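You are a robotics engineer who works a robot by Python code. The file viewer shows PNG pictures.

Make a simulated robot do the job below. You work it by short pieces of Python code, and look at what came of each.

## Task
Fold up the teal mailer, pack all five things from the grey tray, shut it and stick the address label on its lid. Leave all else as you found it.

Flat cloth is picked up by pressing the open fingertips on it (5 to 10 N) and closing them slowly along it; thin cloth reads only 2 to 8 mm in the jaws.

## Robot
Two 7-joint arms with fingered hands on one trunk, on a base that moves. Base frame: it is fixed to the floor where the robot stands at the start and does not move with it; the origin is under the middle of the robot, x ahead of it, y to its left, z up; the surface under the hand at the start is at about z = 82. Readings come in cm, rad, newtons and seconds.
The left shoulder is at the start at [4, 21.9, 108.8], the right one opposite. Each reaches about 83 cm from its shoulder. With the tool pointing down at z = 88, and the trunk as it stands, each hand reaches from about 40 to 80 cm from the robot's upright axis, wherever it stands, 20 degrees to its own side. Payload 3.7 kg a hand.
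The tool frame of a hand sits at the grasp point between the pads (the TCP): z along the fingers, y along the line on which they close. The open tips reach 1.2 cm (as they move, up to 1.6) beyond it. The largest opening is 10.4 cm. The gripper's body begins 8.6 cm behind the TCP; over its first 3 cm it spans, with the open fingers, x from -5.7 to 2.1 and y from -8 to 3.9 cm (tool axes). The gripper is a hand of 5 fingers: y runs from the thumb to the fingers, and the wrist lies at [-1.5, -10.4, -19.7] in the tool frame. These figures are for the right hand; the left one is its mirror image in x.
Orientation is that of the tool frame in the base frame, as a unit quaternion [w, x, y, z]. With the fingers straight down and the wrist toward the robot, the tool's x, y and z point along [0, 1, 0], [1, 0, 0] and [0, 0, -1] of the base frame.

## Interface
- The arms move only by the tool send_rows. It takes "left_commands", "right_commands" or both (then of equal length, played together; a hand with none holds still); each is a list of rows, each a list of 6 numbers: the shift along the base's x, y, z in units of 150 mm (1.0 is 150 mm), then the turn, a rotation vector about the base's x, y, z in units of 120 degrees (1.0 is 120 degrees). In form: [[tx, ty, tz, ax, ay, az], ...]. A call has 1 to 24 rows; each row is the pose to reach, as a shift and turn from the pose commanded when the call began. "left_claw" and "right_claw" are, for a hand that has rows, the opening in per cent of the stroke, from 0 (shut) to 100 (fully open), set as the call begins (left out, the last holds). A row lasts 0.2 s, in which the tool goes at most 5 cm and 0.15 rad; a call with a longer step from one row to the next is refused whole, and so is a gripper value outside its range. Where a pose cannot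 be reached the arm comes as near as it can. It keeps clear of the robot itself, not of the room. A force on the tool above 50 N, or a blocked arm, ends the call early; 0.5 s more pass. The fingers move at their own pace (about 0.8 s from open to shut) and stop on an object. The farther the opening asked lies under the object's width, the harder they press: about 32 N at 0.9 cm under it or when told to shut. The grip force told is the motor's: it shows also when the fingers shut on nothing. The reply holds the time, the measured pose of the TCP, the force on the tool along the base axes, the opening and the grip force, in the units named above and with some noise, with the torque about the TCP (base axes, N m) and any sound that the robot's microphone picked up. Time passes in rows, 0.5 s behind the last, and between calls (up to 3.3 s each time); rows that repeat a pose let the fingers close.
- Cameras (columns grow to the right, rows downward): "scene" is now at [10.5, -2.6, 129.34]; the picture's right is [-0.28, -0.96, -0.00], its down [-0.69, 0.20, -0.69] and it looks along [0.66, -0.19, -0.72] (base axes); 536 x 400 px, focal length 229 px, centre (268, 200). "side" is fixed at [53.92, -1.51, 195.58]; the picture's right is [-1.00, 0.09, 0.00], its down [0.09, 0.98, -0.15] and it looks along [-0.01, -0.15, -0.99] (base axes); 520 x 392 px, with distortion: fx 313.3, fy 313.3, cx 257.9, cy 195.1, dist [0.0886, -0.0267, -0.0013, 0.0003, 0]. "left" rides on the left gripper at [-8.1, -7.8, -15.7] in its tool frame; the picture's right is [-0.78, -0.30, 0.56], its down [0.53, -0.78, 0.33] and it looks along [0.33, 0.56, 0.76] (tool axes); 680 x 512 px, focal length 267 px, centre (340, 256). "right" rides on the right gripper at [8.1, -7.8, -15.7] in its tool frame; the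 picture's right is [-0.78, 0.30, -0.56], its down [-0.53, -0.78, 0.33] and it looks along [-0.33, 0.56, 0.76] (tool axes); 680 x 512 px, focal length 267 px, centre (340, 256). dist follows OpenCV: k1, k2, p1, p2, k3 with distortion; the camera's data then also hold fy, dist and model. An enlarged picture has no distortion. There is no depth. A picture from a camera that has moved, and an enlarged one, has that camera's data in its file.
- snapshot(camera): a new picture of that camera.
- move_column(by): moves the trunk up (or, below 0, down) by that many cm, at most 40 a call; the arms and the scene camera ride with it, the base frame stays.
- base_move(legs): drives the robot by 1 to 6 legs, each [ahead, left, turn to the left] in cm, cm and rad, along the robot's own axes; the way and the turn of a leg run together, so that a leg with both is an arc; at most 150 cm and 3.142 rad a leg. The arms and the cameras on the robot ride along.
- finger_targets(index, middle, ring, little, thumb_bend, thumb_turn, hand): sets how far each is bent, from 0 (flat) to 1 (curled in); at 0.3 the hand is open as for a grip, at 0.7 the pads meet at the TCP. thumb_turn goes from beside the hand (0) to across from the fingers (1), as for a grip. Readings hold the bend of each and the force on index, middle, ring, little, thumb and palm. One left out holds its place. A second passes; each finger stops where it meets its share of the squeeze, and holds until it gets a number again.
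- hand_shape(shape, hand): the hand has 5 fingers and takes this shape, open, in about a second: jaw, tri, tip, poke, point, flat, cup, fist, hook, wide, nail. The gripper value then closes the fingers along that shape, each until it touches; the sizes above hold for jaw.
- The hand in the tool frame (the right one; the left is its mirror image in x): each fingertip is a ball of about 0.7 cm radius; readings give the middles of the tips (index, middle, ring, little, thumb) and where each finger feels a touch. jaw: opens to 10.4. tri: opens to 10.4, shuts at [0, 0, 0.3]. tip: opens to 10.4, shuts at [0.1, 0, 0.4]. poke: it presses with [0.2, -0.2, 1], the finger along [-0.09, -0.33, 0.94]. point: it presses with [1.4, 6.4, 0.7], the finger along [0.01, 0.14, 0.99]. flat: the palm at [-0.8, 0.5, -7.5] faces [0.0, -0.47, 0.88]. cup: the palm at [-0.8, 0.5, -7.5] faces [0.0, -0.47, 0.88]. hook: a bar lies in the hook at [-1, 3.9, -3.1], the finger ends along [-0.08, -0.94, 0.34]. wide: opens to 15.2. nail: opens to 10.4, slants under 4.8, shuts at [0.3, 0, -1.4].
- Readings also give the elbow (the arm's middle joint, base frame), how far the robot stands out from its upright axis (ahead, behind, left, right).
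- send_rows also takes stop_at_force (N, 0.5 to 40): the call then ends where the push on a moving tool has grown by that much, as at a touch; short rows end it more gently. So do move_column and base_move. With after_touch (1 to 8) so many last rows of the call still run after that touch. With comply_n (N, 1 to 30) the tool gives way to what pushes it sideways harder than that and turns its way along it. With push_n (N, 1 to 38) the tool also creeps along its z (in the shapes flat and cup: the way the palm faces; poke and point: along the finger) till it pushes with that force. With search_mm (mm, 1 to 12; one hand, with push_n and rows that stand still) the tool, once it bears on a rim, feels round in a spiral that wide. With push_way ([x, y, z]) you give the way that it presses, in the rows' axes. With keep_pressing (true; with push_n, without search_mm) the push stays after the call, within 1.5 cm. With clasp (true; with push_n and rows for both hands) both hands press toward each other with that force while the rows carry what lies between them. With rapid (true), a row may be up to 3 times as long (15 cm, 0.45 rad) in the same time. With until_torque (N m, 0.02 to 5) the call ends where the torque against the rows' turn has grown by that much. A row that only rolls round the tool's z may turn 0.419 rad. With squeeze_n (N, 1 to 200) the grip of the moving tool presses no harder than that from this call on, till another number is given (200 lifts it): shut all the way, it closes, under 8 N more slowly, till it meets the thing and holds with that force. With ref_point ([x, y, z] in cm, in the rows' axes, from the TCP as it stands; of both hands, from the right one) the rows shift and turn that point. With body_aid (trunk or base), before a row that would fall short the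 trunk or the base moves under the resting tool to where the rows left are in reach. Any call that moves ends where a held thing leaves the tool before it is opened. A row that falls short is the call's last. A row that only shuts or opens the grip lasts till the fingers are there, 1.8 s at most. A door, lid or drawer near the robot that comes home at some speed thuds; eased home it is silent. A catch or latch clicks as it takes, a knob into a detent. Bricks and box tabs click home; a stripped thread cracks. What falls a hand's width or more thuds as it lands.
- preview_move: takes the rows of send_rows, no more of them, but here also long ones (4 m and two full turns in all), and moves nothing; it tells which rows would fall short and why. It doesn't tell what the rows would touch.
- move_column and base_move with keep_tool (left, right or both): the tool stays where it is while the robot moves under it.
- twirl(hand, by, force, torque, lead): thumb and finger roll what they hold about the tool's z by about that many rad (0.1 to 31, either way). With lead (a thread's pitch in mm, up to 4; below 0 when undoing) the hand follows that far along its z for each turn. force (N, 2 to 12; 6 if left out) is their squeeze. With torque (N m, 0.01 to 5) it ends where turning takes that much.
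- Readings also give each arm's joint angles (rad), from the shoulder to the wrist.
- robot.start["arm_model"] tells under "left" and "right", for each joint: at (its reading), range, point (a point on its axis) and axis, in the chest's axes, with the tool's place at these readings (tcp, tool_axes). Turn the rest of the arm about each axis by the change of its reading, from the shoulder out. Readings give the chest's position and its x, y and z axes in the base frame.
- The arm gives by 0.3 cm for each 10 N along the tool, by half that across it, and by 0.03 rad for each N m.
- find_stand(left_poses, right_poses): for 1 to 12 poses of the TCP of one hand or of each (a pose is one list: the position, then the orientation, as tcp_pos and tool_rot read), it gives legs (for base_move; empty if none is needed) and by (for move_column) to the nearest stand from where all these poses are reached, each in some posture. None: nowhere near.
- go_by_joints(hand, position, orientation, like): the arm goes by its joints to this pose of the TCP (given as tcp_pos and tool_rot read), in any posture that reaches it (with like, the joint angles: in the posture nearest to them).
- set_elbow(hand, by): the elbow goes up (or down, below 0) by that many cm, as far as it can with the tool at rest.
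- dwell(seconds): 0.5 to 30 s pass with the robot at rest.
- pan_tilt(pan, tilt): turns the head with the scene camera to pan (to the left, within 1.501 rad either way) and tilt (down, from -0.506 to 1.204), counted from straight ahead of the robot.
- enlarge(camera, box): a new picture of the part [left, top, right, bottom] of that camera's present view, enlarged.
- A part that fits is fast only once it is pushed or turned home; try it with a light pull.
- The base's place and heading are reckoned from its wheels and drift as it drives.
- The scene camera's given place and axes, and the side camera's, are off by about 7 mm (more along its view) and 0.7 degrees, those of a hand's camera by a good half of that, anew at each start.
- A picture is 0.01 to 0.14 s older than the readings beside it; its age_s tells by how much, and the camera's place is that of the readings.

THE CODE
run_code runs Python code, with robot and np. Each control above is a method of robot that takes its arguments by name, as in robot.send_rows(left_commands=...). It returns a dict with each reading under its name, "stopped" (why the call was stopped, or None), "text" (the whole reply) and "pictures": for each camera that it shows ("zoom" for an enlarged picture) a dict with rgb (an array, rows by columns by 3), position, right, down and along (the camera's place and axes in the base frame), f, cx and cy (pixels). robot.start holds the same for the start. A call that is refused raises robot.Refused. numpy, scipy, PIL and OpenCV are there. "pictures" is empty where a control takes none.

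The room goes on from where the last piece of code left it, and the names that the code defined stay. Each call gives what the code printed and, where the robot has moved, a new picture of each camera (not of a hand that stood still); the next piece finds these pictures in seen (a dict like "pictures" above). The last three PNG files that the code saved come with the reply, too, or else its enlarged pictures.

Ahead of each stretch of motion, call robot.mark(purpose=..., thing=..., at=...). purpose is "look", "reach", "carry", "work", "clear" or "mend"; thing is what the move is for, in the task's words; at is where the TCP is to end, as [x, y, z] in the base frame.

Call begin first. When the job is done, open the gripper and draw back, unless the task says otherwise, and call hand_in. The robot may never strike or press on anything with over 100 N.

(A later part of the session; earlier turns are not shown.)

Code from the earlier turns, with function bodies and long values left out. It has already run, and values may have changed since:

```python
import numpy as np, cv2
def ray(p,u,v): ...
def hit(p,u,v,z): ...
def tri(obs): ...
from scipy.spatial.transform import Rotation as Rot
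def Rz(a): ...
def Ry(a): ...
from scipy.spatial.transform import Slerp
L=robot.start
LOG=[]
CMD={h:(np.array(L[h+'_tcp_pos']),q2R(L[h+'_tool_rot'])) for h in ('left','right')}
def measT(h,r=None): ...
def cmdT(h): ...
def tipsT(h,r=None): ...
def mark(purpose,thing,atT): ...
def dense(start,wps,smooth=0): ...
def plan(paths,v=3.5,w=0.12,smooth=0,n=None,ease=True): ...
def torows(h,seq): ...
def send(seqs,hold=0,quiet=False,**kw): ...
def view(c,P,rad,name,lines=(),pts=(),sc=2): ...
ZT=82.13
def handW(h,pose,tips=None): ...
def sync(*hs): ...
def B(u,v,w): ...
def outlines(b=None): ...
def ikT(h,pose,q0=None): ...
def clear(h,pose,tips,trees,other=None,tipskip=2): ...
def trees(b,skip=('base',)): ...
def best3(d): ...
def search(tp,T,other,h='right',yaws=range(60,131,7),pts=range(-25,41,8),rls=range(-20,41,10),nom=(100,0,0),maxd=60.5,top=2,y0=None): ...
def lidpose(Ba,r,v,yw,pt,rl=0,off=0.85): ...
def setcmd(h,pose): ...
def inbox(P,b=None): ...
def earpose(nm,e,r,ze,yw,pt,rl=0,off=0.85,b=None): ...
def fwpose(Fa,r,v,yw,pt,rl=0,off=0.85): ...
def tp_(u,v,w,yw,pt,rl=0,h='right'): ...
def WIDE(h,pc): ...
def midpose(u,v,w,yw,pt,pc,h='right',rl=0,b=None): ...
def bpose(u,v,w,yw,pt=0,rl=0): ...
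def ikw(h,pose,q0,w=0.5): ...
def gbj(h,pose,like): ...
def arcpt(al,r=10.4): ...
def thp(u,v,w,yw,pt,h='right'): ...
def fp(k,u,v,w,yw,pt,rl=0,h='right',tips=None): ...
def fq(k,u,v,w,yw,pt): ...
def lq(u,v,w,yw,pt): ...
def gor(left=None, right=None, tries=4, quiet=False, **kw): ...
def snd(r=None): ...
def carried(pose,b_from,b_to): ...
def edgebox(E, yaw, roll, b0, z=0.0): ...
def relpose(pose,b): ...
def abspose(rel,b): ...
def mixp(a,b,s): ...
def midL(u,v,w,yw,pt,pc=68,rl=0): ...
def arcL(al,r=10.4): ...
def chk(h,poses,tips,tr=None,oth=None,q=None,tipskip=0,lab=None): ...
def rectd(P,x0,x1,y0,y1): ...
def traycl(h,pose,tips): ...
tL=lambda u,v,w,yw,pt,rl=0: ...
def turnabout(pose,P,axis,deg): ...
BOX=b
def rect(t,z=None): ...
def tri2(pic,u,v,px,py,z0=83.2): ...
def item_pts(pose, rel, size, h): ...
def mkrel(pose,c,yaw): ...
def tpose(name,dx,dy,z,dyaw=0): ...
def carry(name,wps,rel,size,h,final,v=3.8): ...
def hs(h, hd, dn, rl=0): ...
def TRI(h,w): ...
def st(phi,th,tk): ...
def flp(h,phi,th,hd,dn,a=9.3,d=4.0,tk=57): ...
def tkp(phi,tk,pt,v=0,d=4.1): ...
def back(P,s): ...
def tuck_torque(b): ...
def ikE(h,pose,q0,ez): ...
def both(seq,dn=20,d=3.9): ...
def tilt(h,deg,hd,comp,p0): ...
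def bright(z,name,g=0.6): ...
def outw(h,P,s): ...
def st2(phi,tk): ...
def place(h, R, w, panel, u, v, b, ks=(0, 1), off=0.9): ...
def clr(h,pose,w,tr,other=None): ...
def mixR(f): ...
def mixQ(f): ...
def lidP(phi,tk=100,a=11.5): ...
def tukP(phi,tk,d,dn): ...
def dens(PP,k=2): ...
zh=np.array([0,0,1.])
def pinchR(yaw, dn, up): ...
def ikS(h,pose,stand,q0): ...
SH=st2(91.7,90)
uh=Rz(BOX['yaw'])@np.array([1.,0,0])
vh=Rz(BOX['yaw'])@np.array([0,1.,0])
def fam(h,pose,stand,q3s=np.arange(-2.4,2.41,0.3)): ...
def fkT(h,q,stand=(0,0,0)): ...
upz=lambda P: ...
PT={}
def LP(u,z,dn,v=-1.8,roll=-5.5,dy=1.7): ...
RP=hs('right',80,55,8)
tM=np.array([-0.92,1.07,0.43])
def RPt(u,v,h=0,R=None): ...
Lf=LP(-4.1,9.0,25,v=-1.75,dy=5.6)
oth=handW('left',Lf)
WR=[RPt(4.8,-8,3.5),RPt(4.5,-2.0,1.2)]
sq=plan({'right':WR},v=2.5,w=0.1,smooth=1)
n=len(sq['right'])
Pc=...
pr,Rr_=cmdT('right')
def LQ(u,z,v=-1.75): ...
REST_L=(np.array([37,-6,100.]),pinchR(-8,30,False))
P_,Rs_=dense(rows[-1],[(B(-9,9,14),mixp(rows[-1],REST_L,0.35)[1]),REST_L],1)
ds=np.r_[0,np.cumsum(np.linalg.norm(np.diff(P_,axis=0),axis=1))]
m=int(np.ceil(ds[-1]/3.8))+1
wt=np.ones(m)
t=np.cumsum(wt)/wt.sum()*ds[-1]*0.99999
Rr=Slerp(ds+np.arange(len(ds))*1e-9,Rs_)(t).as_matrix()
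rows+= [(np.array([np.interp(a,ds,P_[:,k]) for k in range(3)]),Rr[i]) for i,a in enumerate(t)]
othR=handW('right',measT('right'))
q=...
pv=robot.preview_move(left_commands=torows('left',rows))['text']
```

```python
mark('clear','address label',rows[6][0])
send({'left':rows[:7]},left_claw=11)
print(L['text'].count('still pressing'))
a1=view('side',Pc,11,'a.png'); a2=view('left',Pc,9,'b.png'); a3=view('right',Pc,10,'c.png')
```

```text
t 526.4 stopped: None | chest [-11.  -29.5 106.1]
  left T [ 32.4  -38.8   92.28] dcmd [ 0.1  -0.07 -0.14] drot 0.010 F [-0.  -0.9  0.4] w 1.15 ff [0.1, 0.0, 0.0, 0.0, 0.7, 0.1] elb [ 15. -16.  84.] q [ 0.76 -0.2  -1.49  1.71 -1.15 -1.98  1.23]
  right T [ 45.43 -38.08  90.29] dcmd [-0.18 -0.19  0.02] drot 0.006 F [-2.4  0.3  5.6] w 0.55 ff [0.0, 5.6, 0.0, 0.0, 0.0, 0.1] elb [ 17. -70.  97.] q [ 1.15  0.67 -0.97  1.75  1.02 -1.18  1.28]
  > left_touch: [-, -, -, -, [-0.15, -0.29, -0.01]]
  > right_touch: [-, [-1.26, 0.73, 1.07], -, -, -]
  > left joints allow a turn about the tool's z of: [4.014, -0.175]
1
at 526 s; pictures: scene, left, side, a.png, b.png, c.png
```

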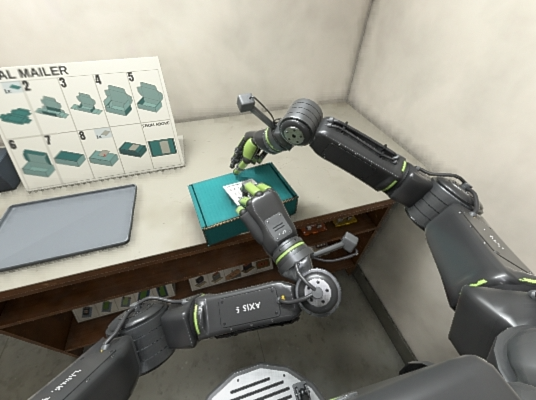

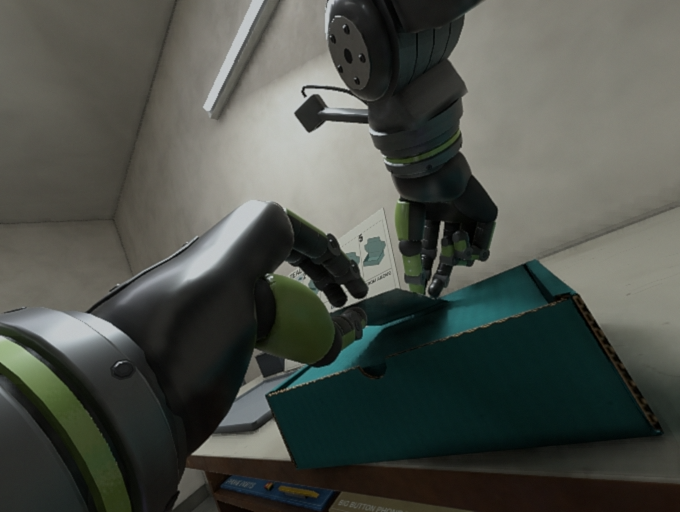

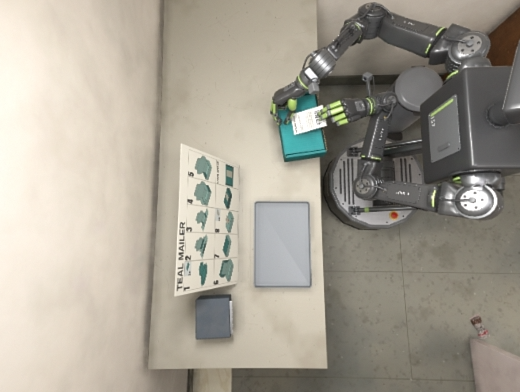

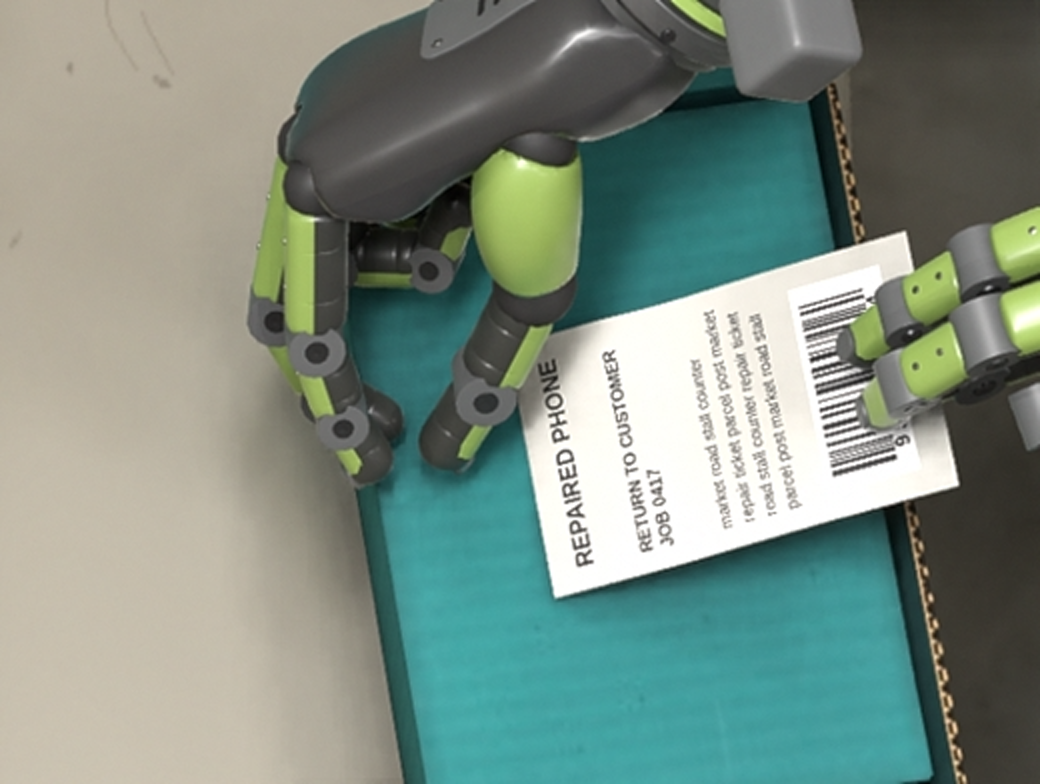

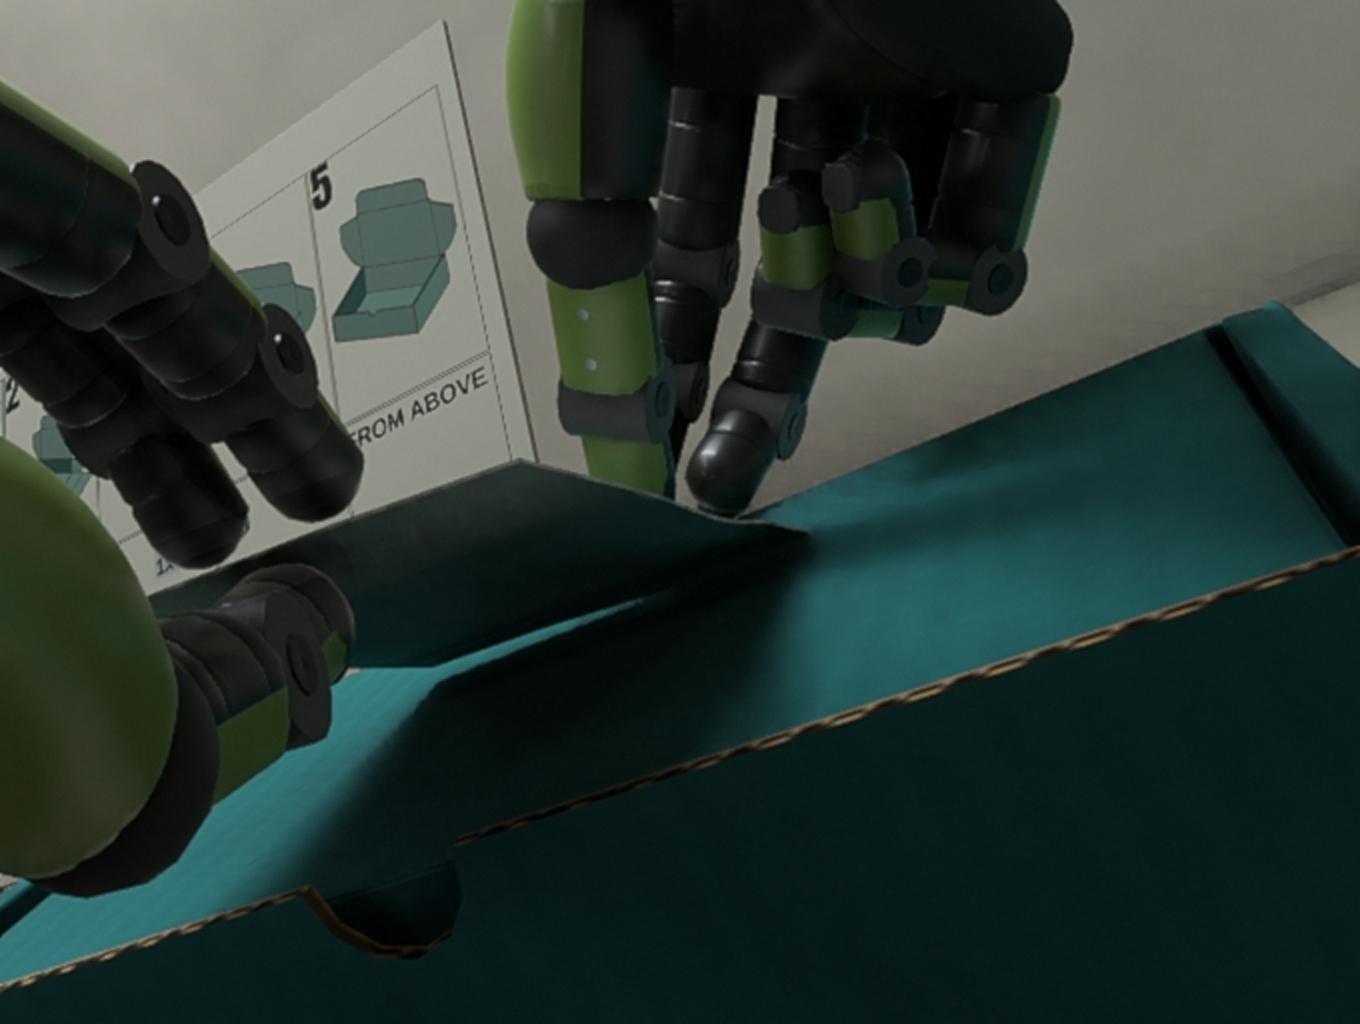

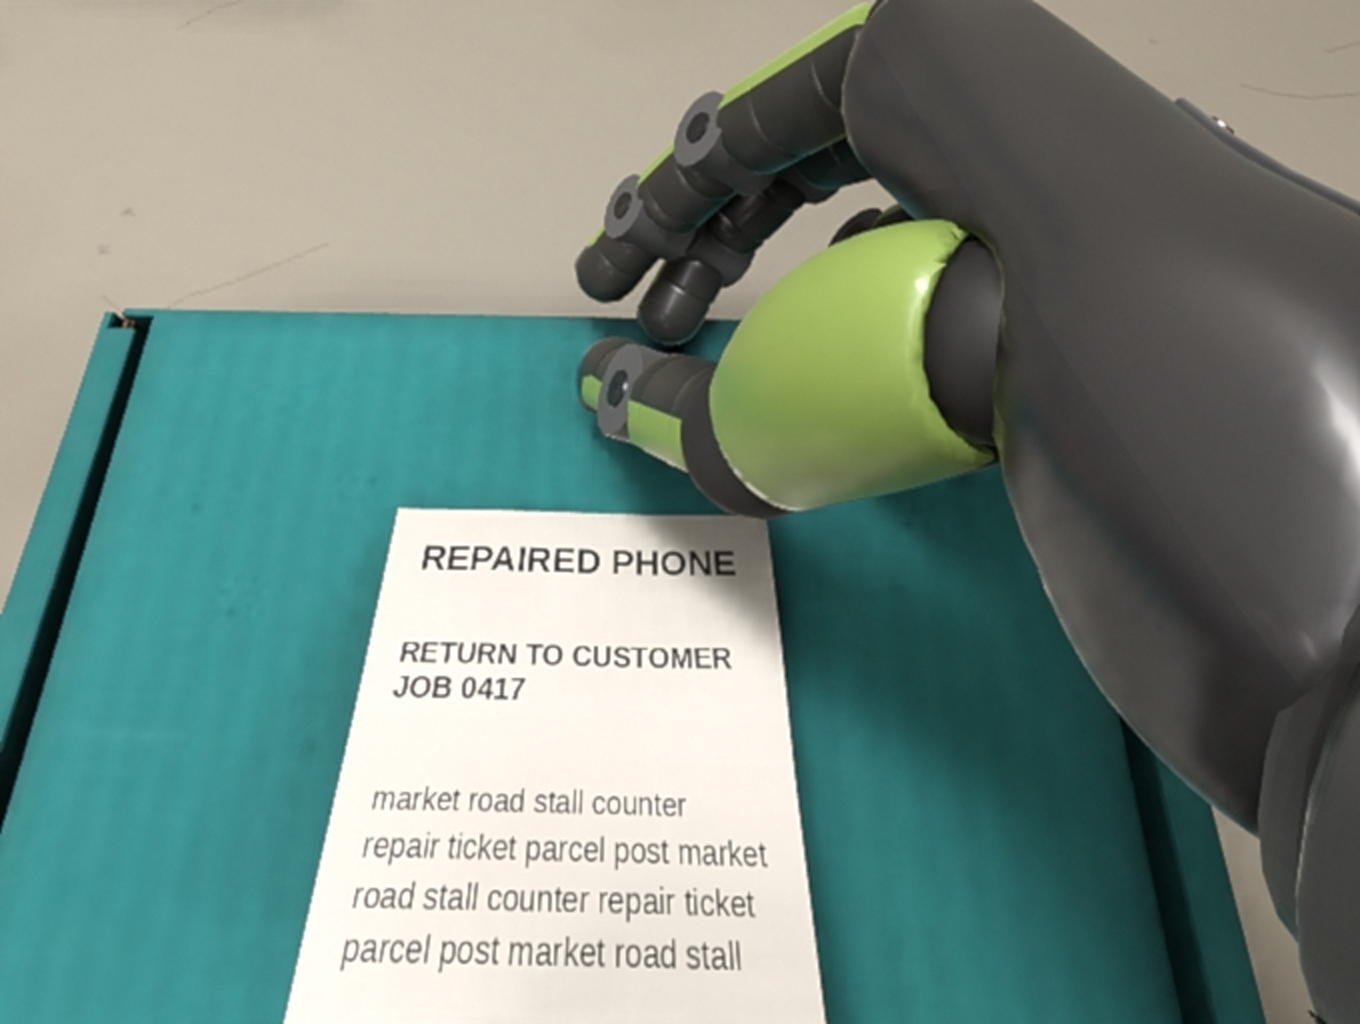

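```python
b1=view('side',B(-4,-1,6.5),16,'a.png'); b2=view('left',measT('left')[0]+uh*2,4.5,'b.png'); bright(b2,'b.png',0.55); b3=view('scene',B(-4,-1,6.5),15,'c.png')
print(np.array(L['left_fingertips']).round(2), tipsT('left')[4].round(2))
```

```text
[[-0.81  0.84  0.27]
 [ 0.91  1.08  0.38]
 [ 2.52 -0.35 -6.47]
 [ 3.73 -0.55 -7.08]
 [ 0.05 -1.03  0.05]] [ 32.03 -38.95  91.33]
at 526 s; pictures: a.png, b.png, c.png
```

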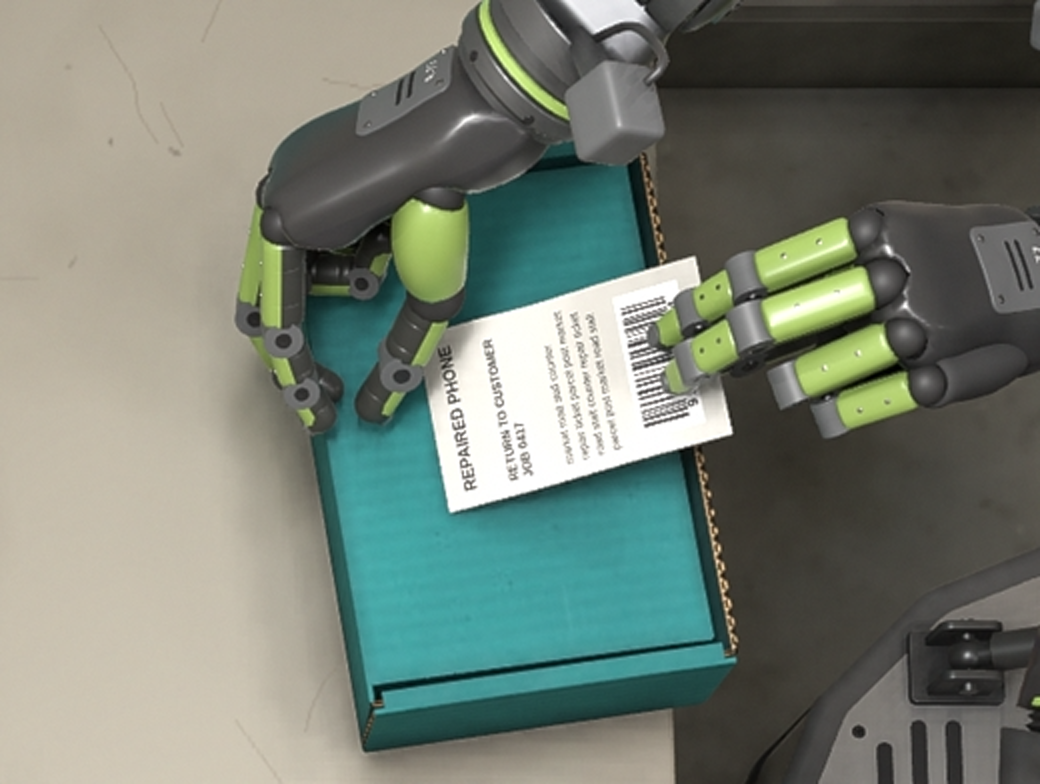

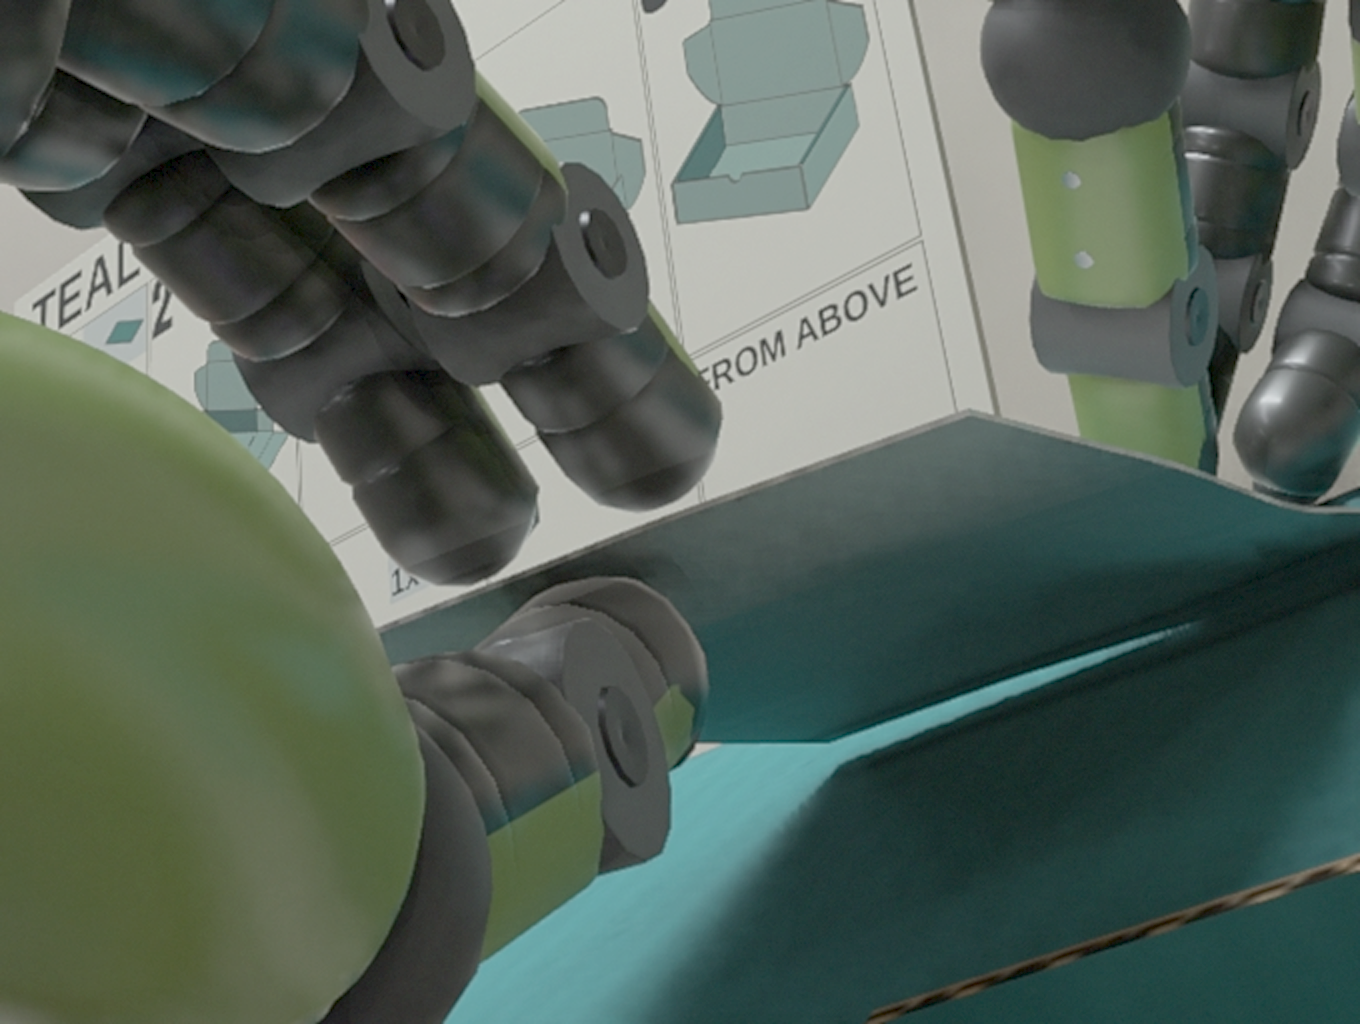

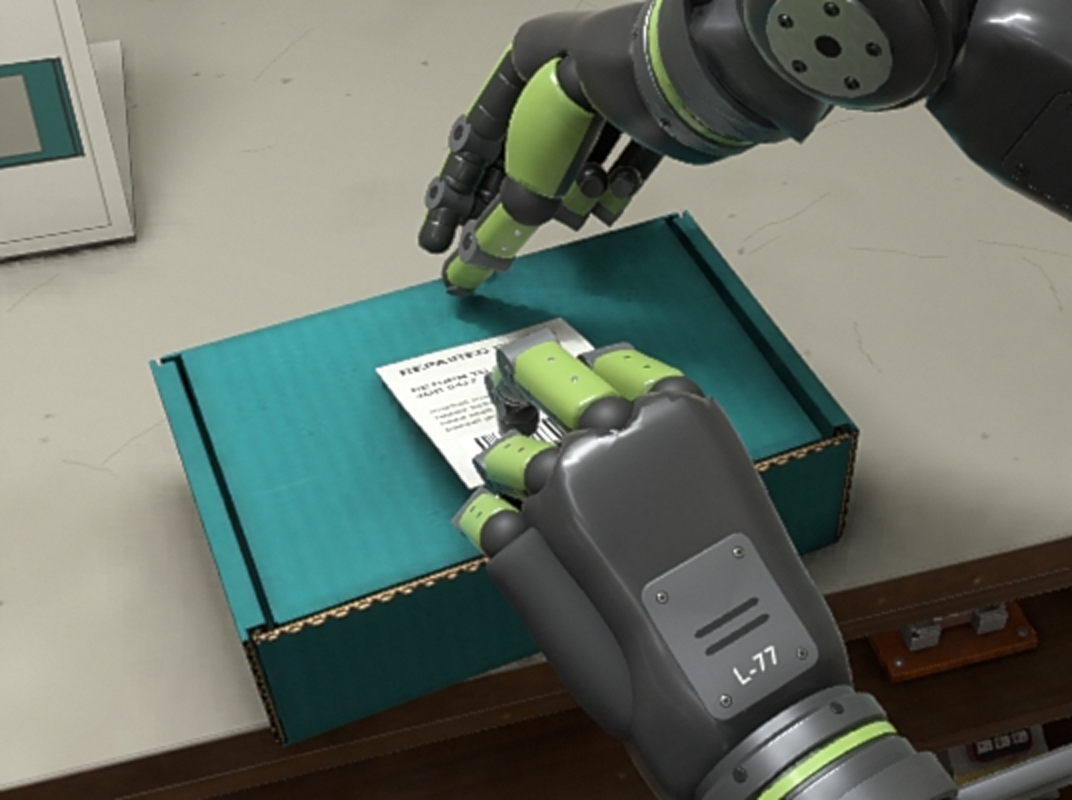

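```python
BOXold=dict(BOX)
cs={}
for nm,obs in [('rim back left',[(b1,372,713),(b3,150,363)]),('rim front left',[(b1,737,660),(b3,244,638)]),('rim front right',[(b1,640,146),(b3,858,430)])]:
    P,res=tri(obs); print(nm,P.round(2),inbox(P).round(2),res, inbox(hit(b1,*obs[0][1:],ZT+6.5)).round(2), inbox(hit(b3,*obs[1][1:],ZT+6.5)).round(2))
print('rim back right',inbox(hit(b3,688,211,ZT+6.5)).round(2))
print('lid side',[inbox(hit(b1,*q,ZT+z)).round(2) for q,z in [((372,686),6.35),((713,640),5.9),((627,166),5.9)]])
for nm,obs in [('farL',[(b1,449,513),(b3,375,367),(a3,398,508)]),('farR',[(b3,560,317),(a3,767,519)]),('nearR',[(b1,694,256),(b2,975,413)])]:
    P,res=tri(obs); print(nm,inbox(P).round(2),res); PT[nm]=P
for z in (9.5,10,10.5): P=hit(b1,733,434,ZT+z); print('nearL',inbox(P).round(2),np.linalg.norm(P-PT['nearR']).round(2))
print('thumb',inbox(tipsT('left')[4]).round(2),'right tip',inbox(tipsT('right')[1]).round(2))
p,R=measT('left'); print('nearR in tool',(R.T@(PT['nearR']-p)).round(2))
```

```text
rim back left [ 44.47 -25.25  88.42] [ 4.44 11.47  6.2 ] [0.1, 0.1] [ 4.48 11.42  6.41] [ 4.15 11.56  6.41]
rim front left [ 29.94 -27.49  88.7 ] [-10.26  11.69   6.48] [0.02, 0.02] [-10.27  11.65   6.41] [-10.2   11.7    6.41]
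rim front right [ 33.27 -49.68  88.58] [-10.67 -10.75   6.36] [0.31, 0.31] [-10.59 -10.4    6.41] [-10.64 -11.08   6.41]
rim back right [  3.89 -11.37   6.41]
lid side [array([ 4.27, 10.29,  6.26]), array([-9.65, 10.52,  5.81]), array([-10.06,  -9.9 ,   5.81])]
farL [0.1  3.83 6.56] [0.1, 0.07, 0.12]
farR [ 0.13 -3.81  6.17] [0.05, 0.05]
nearR [-10.86  -3.93   9.89] [0.01, 0.01]
nearL [-11.09   3.38   9.41] 7.33
nearL [-10.95   3.55   9.91] 7.48
nearL [-10.8    3.72  10.41] 7.67
thumb [-10.11   0.04   9.11] right tip [ 3.9  -2.12  7.25]
nearR in tool [-3.83 -1.15 -1.29]
at 526 s; pictures: none, as the robot has not moved
```

```python
BOX.update(X=38.87,Y=-37.66,yaw=8.7); SH=st2(91.7,90)
uh=Rz(BOX['yaw'])@np.array([1.,0,0]); vh=Rz(BOX['yaw'])@np.array([0,1.,0])
view('side',B(0,0,6),15,'a.png',lines=outlines(SH))
def dirv(p,u,v):
    r=ray(p,u,v); return np.array(r[1]) if isinstance(r,tuple) else np.array(r)
n1=np.cross(dirv(b2,975,413),dirv(b2,385,630)); n2=np.cross(dirv(b1,694,256),dirv(b1,733,434)); e=np.cross(n1,n2); e/=np.linalg.norm(e); e*=np.sign(e@vh)
p,R=measT('left'); e_t=R.T@e; print('edge in box',(e@uh).round(3),e[2].round(3),'in tool',e_t.round(3))
# right edge of the label seen by the left camera, cut with the plane through nearR across e
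for q in [(1100,443),(1195,470),(1310,508)]:
    o=np.array(PT['nearR']); rr=ray(b2,*q); c0,d0=(np.array(rr[0]),np.array(rr[1]))
    X=c0+d0*((o-c0)@e)/(d0@e); print(q,inbox(X).round(2),np.linalg.norm(X-o).round(2),np.degrees(np.arctan2(o[2]-X[2],(X-o)@uh)).round(1))
print(inbox(PT['nearR']).round(2), inbox(p).round(2))
```

```text
edge in box -0.007 0.072 in tool [0.978 0.197 0.061]
Traceback (most recent call last):
  File "code327", line 11, in <module>
    X=c0+d0*((o-c0)@e)/(d0@e); print(q,inbox(X).round(2),np.linalg.norm(X-o).round(2),np.degrees(np.arctan2(o[2]-X[2],(X-o)@uh)).round(1))
                        ~~^~
ValueError: matmul: Input operand 0 does not have enough dimensions (has 0, gufunc core with signature (n?,k),(k,m?)->(n?,m?) requires 1)
at 526 s; pictures: a.png
```

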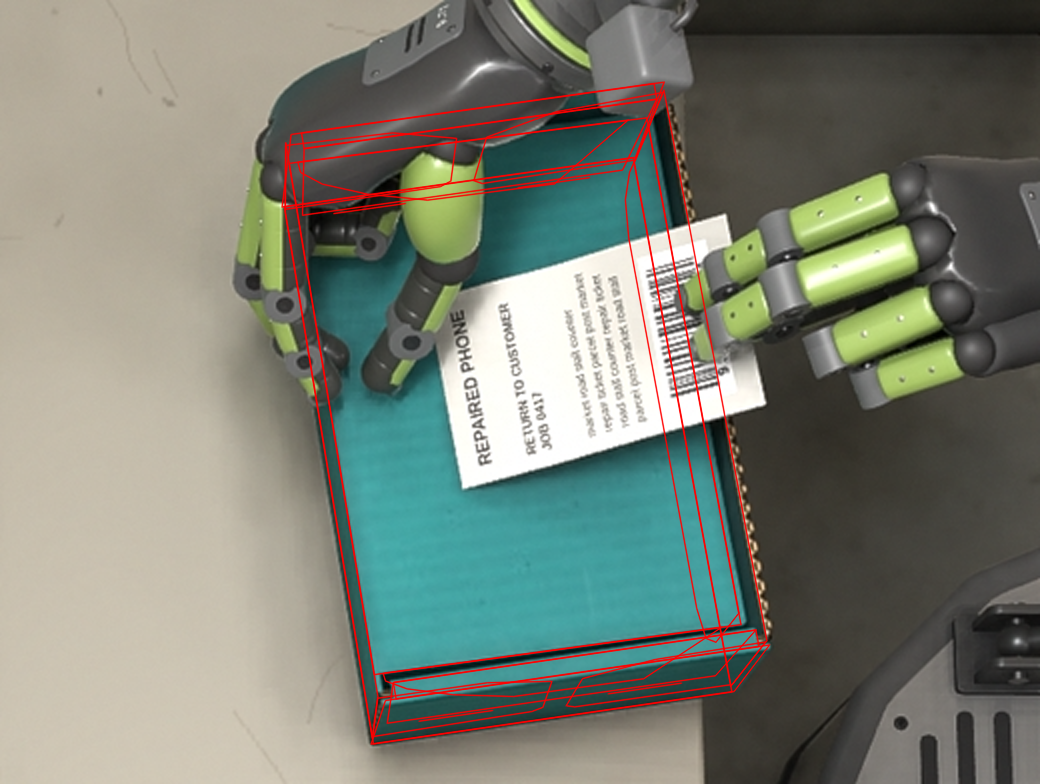

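```python
print([k for k in b2 if k!='rgb'])
def cam0(p):
    A=hit(p,500,500,50.); d=ray(p,500,500); 
    A2=hit(p,900,300,50.); d2=ray(p,900,300)
    t=np.linalg.lstsq(np.c_[d,-d2],A2-A,rcond=None)[0]; return A+d*t[0]
c0=cam0(b2); print(c0)
for q in [(1100,443),(1195,470),(1310,508)]:
    o=np.array(PT['nearR']); d0=ray(b2,*q)
    X=c0+d0*((o-c0)@e)/(d0@e); print(q,inbox(X).round(2),np.linalg.norm(X-o).round(2),np.degrees(np.arctan2(o[2]-X[2],(X-o)@uh)).round(1))
print(inbox(PT['nearR']).round(2), inbox(p).round(2), inbox(PT['farR']).round(2), inbox(PT['farL']).round(2))
```

```text
['position', 'right', 'down', 'along', 'f', 'cx', 'cy', 'age_s']
[ 17.87512282 -51.22858861  92.8644905 ]
(1100, 443) [-5.47 -4.15  9.2 ] 2.28 17.7
(1195, 470) [-3.54 -4.09  8.53] 4.33 18.4
(1310, 508) [-0.75 -4.    7.51] 7.3 19.1
[-7.65 -4.21  9.89] [-6.57 -0.15 10.06] [ 3.33 -3.93  6.17] [3.19 3.71 6.56]
at 526 s; pictures: none, as the robot has not moved
```

```python
p,R=measT('left')
f_w=np.cos(np.radians(18))*uh-np.sin(np.radians(18))*zh; f_w-=e*(f_w@e); f_w/=np.linalg.norm(f_w)
Ft=R.T@np.c_[f_w,e,np.cross(f_w,e)]     # label axes (far, left, up) in the tool
c_t=np.array([-0.15,-0.29,-0.01]); print(Ft.round(3), (Ft.T@(R.T@(PT['nearR']-p)-c_t)).round(2))
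def LL_(u,z,th,v=-1.97,dy=0):
    Rl=Rz(BOX['yaw']+dy)@Ry(th); Rt=Rl@Ft.T
    return (B(u,v,z+0.09)-Rt@c_t,Rt)
print(LL_(-6.7,9.8,18,v=-0.3)[0].round(2),p.round(2),np.degrees(Rot.from_matrix(LL_(-6.7,9.8,18)[1]@R.T).magnitude()).round(1))
tl=np.array(L['left_fingertips'])
for th in (35,50,60,70):
    P=LL_(5.75-7.62-2.76*np.cos(np.radians(th)),6.2+2.76*np.sin(np.radians(th)),th)
    for stand in ((0,0,0),(0,0,12)):
        q,e_,pts,mg=ikS('left',P,stand,np.array(L['left_joint angles'])); print(th,stand,'e%.2f mg%.2f'%(e_,mg),q.round(2),pts[3].round(0),pts[5].round(0))
    print('   ',best3(clear('left',P,tl,trees(SH),None,0)))
P50=LL_(-3.64,8.35,50); P65=LL_(-3.1,8.75,65)
oth=[handW('left',P50,TRI('left',3.5)),handW('left',P65,TRI('left',3.5))]
res=[]
for hd in (80,95,110,125,140):
  for dn in (30,40,50,60):
    for rl in (-20,0,20,40):
        Rr_=hs('right',hd,dn,rl); tr_=np.array(L['right_fingertips']); W_=tr_@Rr_.T
        if np.argmin(W_[[0,1,4],2])==2: continue
        out=[]
        for u in (3.2,0.6):
            pose=RPt(u,-2.3,0,Rr_); cs_=[clear('right',pose,None,{},o,0)['other'] for o in oth]; out.append(min(cs_))
        Pw,r_,nm=handW('right',pose); low_=(Pw[nm!='middle',2]-r_[nm!='middle']).min()-ZT
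        q,e_,pts,mg=ikT('right',pose); res.append((round(out[0],1),round(out[1],1),hd,dn,rl,round(low_,1),round(e_,2),round(mg,2)))
for r_ in sorted([r for r in res if r[6]<0.05 and r[5]>6.5],reverse=True)[:16]: print([float(a) for a in r_])
```

```text
[[-0.086  0.978 -0.188]
 [ 0.121  0.197  0.973]
 [ 0.989  0.061 -0.135]] [-1.06 -3.85  0.03]
[ 32.37 -38.75  92.25] [ 32.4  -38.8   92.28] 4.1
35 (0, 0, 0) e0.01 mg0.07 [ 0.56 -0.33 -1.16  1.65 -1.11 -1.77  1.12] [  9. -20.  82.] [ 14. -45.  96.]
35 (0, 0, 12) e0.01 mg0.14 [ 0.41 -0.26 -1.21  1.44 -1.18 -1.63  1.44] [  6. -17.  91.] [ 14. -45.  96.]
    F 0.1, lid 0.3, tuck 0.4
50 (0, 0, 0) e0.01 mg0.02 [ 0.7  -0.38 -1.05  1.65 -0.82 -1.93  1.03] [ 12. -21.  85.] [ 17. -45. 102.]
50 (0, 0, 12) e0.01 mg0.12 [ 0.51 -0.28 -1.14  1.51 -0.87 -1.75  1.28] [  8. -18.  92.] [ 17. -45. 102.]
    lid 1.2, F 1.4, tuck 1.6
60 (0, 0, 0) e0.42 mg0.00 [ 0.78 -0.4  -0.95  1.61 -0.64 -2.01  0.99] [ 14. -22.  87.] [ 20. -44. 105.]
60 (0, 0, 12) e0.01 mg0.12 [ 0.62 -0.29 -1.09  1.51 -0.63 -1.84  1.24] [ 11. -18.  94.] [ 19. -44. 105.]
    lid 1.6, tuck 2.3, F 2.3
70 (0, 0, 0) e2.27 mg0.00 [ 0.83 -0.4  -0.84  1.56 -0.49 -2.01  0.96] [ 15. -21.  88.] [ 23. -43. 107.]
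70 (0, 0, 12) e0.02 mg0.14 [ 1.32 -0.15 -1.65  1.47  0.53 -1.87  1.9 ] [ 23. -14. 110.] [ 23. -44. 108.]
    lid 1.9, tuck 2.9, F 3.1
[1.1, -0.8, 140.0, 40.0, 0.0, 7.1, 0.0, 0.43]
[1.0, -0.7, 140.0, 50.0, 0.0, 7.0, 0.0, 0.53]
[0.8, -0.7, 140.0, 60.0, 0.0, 6.9, 0.0, 0.63]
[0.5, -0.7, 125.0, 40.0, 0.0, 7.1, 0.0, 0.64]
[0.4, -0.2, 140.0, 40.0, 20.0, 7.3, 0.0, 0.54]
[0.3, -0.6, 125.0, 50.0, 0.0, 7.0, 0.0, 0.71]
[0.2, -0.5, 125.0, 60.0, 0.0, 6.9, 0.0, 0.78]
[0.1, -0.2, 140.0, 50.0, 20.0, 7.3, 0.0, 0.64]
[0.0, -1.1, 140.0, 40.0, 40.0, 7.3, 0.0, 0.58]
[-0.1, -0.2, 140.0, 60.0, 20.0, 7.1, 0.0, 0.73]
[-0.1, -0.5, 125.0, 40.0, 20.0, 7.3, 0.0, 0.71]
[-0.1, -0.5, 110.0, 40.0, 0.0, 7.1, 0.0, 0.83]
[-0.2, -0.4, 110.0, 50.0, 0.0, 7.0, 0.0, 0.85]
[-0.2, -1.4, 125.0, 40.0, 40.0, 7.3, 0.0, 0.71]
[-0.4, -0.5, 125.0, 50.0, 20.0, 7.3, 0.0, 0.78]
[-0.4, -1.1, 140.0, 50.0, 40.0, 7.1, 0.0, 0.67]
at 526 s; pictures: none, as the robot has not moved
```

```python
print(L['text'][:700])
print(type(LOG),len(LOG),type(LOG[-1]))
def sep(r,h):
    t=np.array(r[h+'_fingertips']); return (t[0,1]+t[1,1])/2-t[4,1]
prev=None
for r in LOG[-330:]:
    rr=r if isinstance(r,dict) else [a for a in r if isinstance(a,dict) and 'left_width' in a][0]
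    if prev is not None:
        for h in ('left','right'):
            if prev[h+'_gripper_force']>3 and rr[h+'_gripper_force']<3:
                print(h,'t %.1f->%.1f'%(prev['time_s'],rr['time_s']),prev[h+'_shape'],'w %.2f->%.2f'%(prev[h+'_width'],rr[h+'_width']),'sep-w %.2f->%.2f'%(sep(prev,h)-prev[h+'_width'],sep(rr,h)-rr[h+'_width']),'gf',prev[h+'_gripper_force'],rr[h+'_gripper_force'],rr[h+'_bend'])
    prev=rr
```

```text
time_s: 526.4
left_tcp_pos: [28.75, -41.58, 92.28]
left_tool_rot: [0.363, 0.515, 0.67, 0.393]
left_ft_force: [-0.1, -0.9, 0.4]
left_torque: [0.01, -0.04, -0.03]
left_width: 1.15
left_gripper_force: 0.1
left_shape: tri
left_bend: [0.7, 0.67, 1.0, 1.0, 0.65, 1.0]
left_finger forces: [0.1, 0.0, 0.0, 0.0, 0.7, 0.1]
left_fingertips: [[-0.81, 0.84, 0.27], [0.91, 1.08, 0.38], [2.52, -0.35, -6.47], [3.73, -0.55, -7.08], [0.05, -1.03, 0.05]]
left_touch: [-, -, -, -, [-0.15, -0.29, -0.01]]
left_joint angles: [0.764, -0.197, -1.487, 1.71, -1.152, -1.976, 1.227]
left_elbow: [13.08, -16.9, 84.11]
right_tcp_pos: [41.79, -42.04, 90.29]
right_tool_rot: [-0.218, 0.749, 0.589, 0.209]
right_ft_force: [-2.4, 0.
<class 'list'> 239 <class 'dict'>
left t 49.5->52.0 fingers w 7.60->7.43 sep-w -4.32->-4.27 gf 4.6 0.0 [0.0, 1.0, 1.0, 1.0, 0.87, 0.67]
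right t 72.8->75.0 wide w 0.00->8.19 sep-w 1.20->1.79 gf 21.8 0.1 [0.38, 0.38, 0.38, 0.38, 0.39, 0.98]
right t 82.3->90.5 wide w 0.05->9.85 sep-w 1.14->2.00 gf 21.9 0.1 [0.31, 0.3, 0.3, 0.31, 0.34, 0.97]
left t 106.6->108.8 fingers w 5.08->4.76 sep-w -3.78->-3.66 gf 9.7 2.7 [0.02, 1.0, 1.0, 1.0, 0.99, 0.91]
left t 112.3->113.5 fingers w 5.44->5.59 sep-w -4.12->-4.00 gf 7.0 2.2 [0.0, 1.0, 1.0, 1.0, 0.97, 0.91]
left t 134.0->135.5 jaw w 9.37->9.26 sep-w 1.53->1.47 gf 5.3 2.8 [0.37, 0.32, 0.35, 0.35, 0.35, 0.99]
left t 138.8->142.1 jaw w 9.30->9.25 sep-w 1.32->1.40 gf 4.0 2.2 [0.36, 0.31, 0.35, 0.35, 0.35, 0.99]
right t 142.1->147.4 fingers w 5.16->4.97 sep-w -3.81->-3.70 gf 11.8 0.1 [0.0, 1.0, 1.0, 1.0, 1.0, 0.91]
left t 147.4->151.8 jaw w 9.20->9.17 sep-w 1.51->1.65 gf 5.5 1.7 [0.36, 0.32, 0.35, 0.35, 0.35, 0.99]
right t 160.9->163.3 fingers w 5.46->5.05 sep-w -3.59->-3.57 gf 4.1 0.1 [0.0, 1.0, 1.0, 1.0, 0.99, 0.91]
left t 163.3->167.2 jaw w 9.24->9.08 sep-w 1.46->1.49 gf 6.6 2.7 [0.37, 0.32, 0.35, 0.35, 0.35, 0.98]
right t 173.2->176.6 fingers w 5.72->5.22 sep-w -3.94->-3.71 gf 10.6 0.1 [0.0, 1.0, 1.0, 1.0, 0.99, 0.91]
right t 226.1->227.4 fingers w 4.91->5.39 sep-w 1.08->1.38 gf 8.2 2.1 [0.34, 0.35, 0.35, 0.41, 0.47, 1.0]
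right t 232.2->236.1 fingers w 4.22->6.75 sep-w 1.22->1.67 gf 4.5 0.0 [0.43, 0.43, 0.44, 0.45, 0.45, 0.99]
right t 245.5->246.8 fingers w 5.96->9.82 sep-w 1.44->1.51 gf 4.3 0.2 [0.14, 0.17, 0.17, 0.27, 0.54, 0.99]
left t 260.6->262.5 fingers w 2.49->8.86 sep-w -0.04->1.64 gf 7.2 0.0 [0.35, 0.34, 0.35, 0.35, 0.37, 0.98]
right t 269.5->270.5 fingers w 0.54->1.44 sep-w 0.98->0.96 gf 9.5 0.6 [0.7, 0.74, 0.73, 0.55, 0.7, 0.93]
right t 275.8->277.4 fingers w 0.63->3.49 sep-w 0.88->1.43 gf 8.9 0.0 [0.57, 0.58, 0.57, 0.57, 0.56, 1.0]
right t 283.6->284.5 wide w 0.11->9.83 sep-w 1.80->1.00 gf 19.9 0.2 [0.32, 0.34, 0.93, 0.94, 0.33, 0.98]
left t 330.1->331.3 fingers w 1.90->2.45 sep-w 1.30->1.47 gf 18.1 2.8 [0.51, 0.52, 0.53, 0.5, 0.7, 1.0]
left t 335.6->336.9 fingers w 0.65->1.82 sep-w 1.31->1.34 gf 8.1 2.1 [0.56, 0.56, 0.54, 0.5, 0.72, 1.0]
left t 338.5->339.6 fingers w 1.41->1.23 sep-w 1.50->1.41 gf 3.1 2.8 [0.56, 0.56, 0.54, 0.5, 0.77, 1.0]
right t 341.7->344.0 jaw w 0.01->9.09 sep-w 1.08->1.48 gf 22.2 0.1 [0.35, 0.35, 0.35, 0.35, 0.34, 0.98]
left t 361.9->363.6 tri w 0.00->5.69 sep-w -0.09->1.52 gf 19.7 0.0 [0.48, 0.48, 0.95, 0.96, 0.49, 1.0]
left t 384.8->386.3 tri w 6.71->8.03 sep-w 1.72->1.50 gf 14.2 0.1 [0.39, 0.38, 0.96, 0.97, 0.4, 0.98]
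left t 399.5->401.0 tri w 7.08->8.26 sep-w 1.36->1.42 gf 13.6 0.0 [0.38, 0.39, 0.96, 0.98, 0.38, 0.98]
left t 414.5->416.0 tri w 3.96->6.84 sep-w 1.59->1.43 gf 10.1 0.0 [0.44, 0.44, 0.95, 0.96, 0.43, 0.99]
left t 427.3->428.8 tri w 4.52->7.05 sep-w 1.69->1.38 gf 10.5 0.0 [0.43, 0.43, 0.96, 0.97, 0.43, 0.99]
left t 440.7->442.2 tri w 4.95->6.18 sep-w 1.48->1.51 gf 10.0 0.1 [0.46, 0.46, 0.96, 0.97, 0.46, 1.0]
right t 458.6->464.0 tri w 0.00->4.24 sep-w 1.34->1.45 gf 12.0 0.2 [0.54, 0.54, 0.95, 0.96, 0.53, 1.0]
left t 477.9->480.6 tri w 0.22->2.98 sep-w 1.19->1.33 gf 13.9 0.0 [0.59, 0.59, 0.95, 0.96, 0.58, 1.0]
right t 484.9->486.7 tri w 0.01->3.09 sep-w 1.34->1.34 gf 13.9 0.1 [0.59, 0.59, 0.95, 0.96, 0.57, 1.0]
left t 524.5->526.4 tri w 0.11->1.15 sep-w 0.99->0.84 gf 9.9 0.1 [0.7, 0.67, 1.0, 1.0, 0.65, 1.0]
at 526 s; pictures: none, as the robot has not moved
```

```python
c_o=np.array([-0.1,-1.6,0.3])   # label's touch on the thumb with the claw at 30
def LO(u,z,th,v=-1.97,dy=0,ct=None):
    Rl=Rz(BOX['yaw']+dy)@Ry(th); Rt=Rl@Ft.T
    return (B(u,v,z+0.09)-Rt@(c_o if ct is None else ct),Rt)
tl=TRI('left',3.1)
cand=[LO(-4.1,9.1,22),LO(-4.3,8.9,35),LO(-4.6,8.8,48)]
q=None
for P in cand:
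    q,e_,pts,mg=ikT('left',P,q); print('e%.2f mg%.2f'%(e_,mg),q.round(2),best3(clear('left',P,tl,trees(SH),None,0)))
oth=[handW('left',P,tl) for P in cand]; res=[]
for hd in (80,95,110,125):
  for dn in (40,50,58):
    for rl in (-10,0,10):
        Rr_=hs('right',hd,dn,rl); W_=np.array(L['right_fingertips'])@Rr_.T
        pose=RPt(4.5,-2.0,0,Rr_); cs_=[round(float(clear('right',pose,None,{},o,0)['other']),1) for o in oth]
        q,e_,pts,mg=ikT('right',pose); res.append((min(cs_),cs_,hd,dn,rl,round(float(W_[4,2]-W_[1,2]),2),round(float(mg),2)))
for r_ in sorted(res,reverse=True)[:12]: print(r_)
print([r for r in res if r[2:5]==(80,58,10)])
```

```text
e0.01 mg0.11 [ 0.55 -0.3  -1.2   1.64 -1.29 -1.67  1.2 ] F 1.2, lid 1.5, tuck 1.5
e0.01 mg0.06 [ 0.62 -0.34 -1.14  1.67 -1.07 -1.79  1.08] F 1.6, lid 1.6, tuck 1.8
e0.01 mg0.01 [ 0.71 -0.39 -1.05  1.67 -0.85 -1.93  1.  ] lid 1.7, F 1.8, tuck 1.9
(3.3, [4.8, 4.0, 3.3], 125, 40, -10, 0.53, 0.53)
(3.1, [4.5, 3.7, 3.1], 125, 50, -10, 0.46, 0.61)
(2.9, [4.3, 3.5, 2.9], 125, 40, 0, 0.8, 0.6)
(2.8, [4.1, 3.4, 2.8], 125, 58, -10, 0.39, 0.68)
(2.6, [4.0, 3.2, 2.6], 110, 40, -10, 0.53, 0.76)
(2.6, [3.9, 3.1, 2.6], 125, 50, 0, 0.68, 0.68)
(2.5, [3.8, 3.0, 2.5], 125, 40, 10, 1.04, 0.64)
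(2.3, [3.6, 2.9, 2.3], 110, 50, -10, 0.46, 0.81)
(2.3, [3.5, 2.8, 2.3], 125, 58, 0, 0.58, 0.74)
(2.1, [3.5, 2.7, 2.1], 110, 40, 0, 0.8, 0.81)
(2.1, [3.4, 2.6, 2.1], 125, 50, 10, 0.89, 0.72)
(2.0, [3.1, 2.4, 2.0], 110, 58, -10, 0.39, 0.86)
[(-0.0, [0.7, 0.3, -0.0], 80, 58, 10, 0.75, 0.64)]
at 526 s; pictures: none, as the robot has not moved
```

```python
RP=hs('right',115,45,0)
sync('right'); pr,Rr_=cmdT('right')
RH2=RPt(4.5,-2.0,2.0)
sq=plan({'left':[LO(-6.2,10.8,18,v=-0.7),LO(-4.3,11.0,20,v=-1.9),LO(-3.9,10.2,21),LO(-4.1,9.1,22)],'right':[(pr+zh*2.2,Rr_),RH2]},v=0.9,w=0.08,smooth=1); n=len(sq['left']); print(n)
sq['right']=plan({'right':[(pr+zh*2.2,Rr_),RH2]},n=n-2,smooth=1,v=0.9,w=0.08)['right']+[RH2]*2
cl=[round(float(clear('right',b_,None,{},handW('left',a,tl),0)['other']),1) for a,b_ in zip(sq['left'],sq['right'])]; print(cl)
print([round(float(min(clear('left',a,tl,trees(SH),None,0).values())),1) for a in sq['left']])
pv=robot.preview_move(left_commands=torows('left',sq['left']),right_commands=torows('right',sq['right']))['text']; print(pv[:200])
if pv.startswith('every row') and min(cl)>2:
    mark('mend','address label',sq['left'][-1][0])
    send(sq,left_claw=30)
    Pc=B(0,-2,7.5); print(np.array(L['left_fingertips']).round(2))
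    a1=view('side',Pc,11,'a.png'); a2=view('left',Pc,8,'b.png'); a3=view('right',Pc,10,'c.png')
```

```text
13
[6.7, 6.6, 6.4, 6.0, 5.6, 5.1, 4.7, 4.2, 3.7, 3.2, 2.9, 2.7, 2.6]
[1.1, 1.5, 1.9, 2.3, 2.6, 2.8, 2.9, 2.8, 2.7, 2.3, 1.9, 1.4, 1.2]
every row is in reach
left fingertips at the last pose, as now bent (base frame): [[32.7, -43.4, 93.4], [32.5, -41.6, 93.4], [25.6, -41.1, 95.3], [24.8, -40.1, 95.3], [31.5, -42.9, 91.8]]
right finger
t 529.6 stopped: None | chest [-11.  -29.5 106.1]
  left T [ 35.67 -39.63  92.74] dcmd [ 0.13  0.13 -0.09] drot 0.005 F [ 0.1 -0.1 -0.3] w 3.21 ff [0.0, 0.0, 0.0, 0.0, 0.7, 0.1] elb [ 16. -17.  86.] q [ 0.82 -0.22 -1.41  1.65 -1.01 -1.94  1.32]
  right T [ 42.76 -39.15  92.02] dcmd [ 0.23  0.12 -0.16] drot 0.006 F [-0.4  0.2 -0.8] w 0.64 ff [0.0, 0.0, 0.0, 0.1, 0.1, 0.0] elb [ 17. -69.  95.] q [ 1.09  0.62 -0.78  1.37  1.77 -1.26  0.2 ]
  > left_touch: [-, -, -, -, [-0.13, -1.7, 0.28]]
  > left joints allow a turn about the tool's z of: [4.014, -0.175]
  > right joints allow a turn about the tool's z of: [2.269, -1.222]
[[-0.91  2.35  0.45]
 [ 0.86  2.16  0.32]
 [ 2.47 -0.64 -5.47]
 [ 3.74 -0.76 -6.2 ]
 [ 0.05 -2.44  0.23]]
at 530 s; pictures: scene, right, left, side, a.png, b.png, c.png
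```

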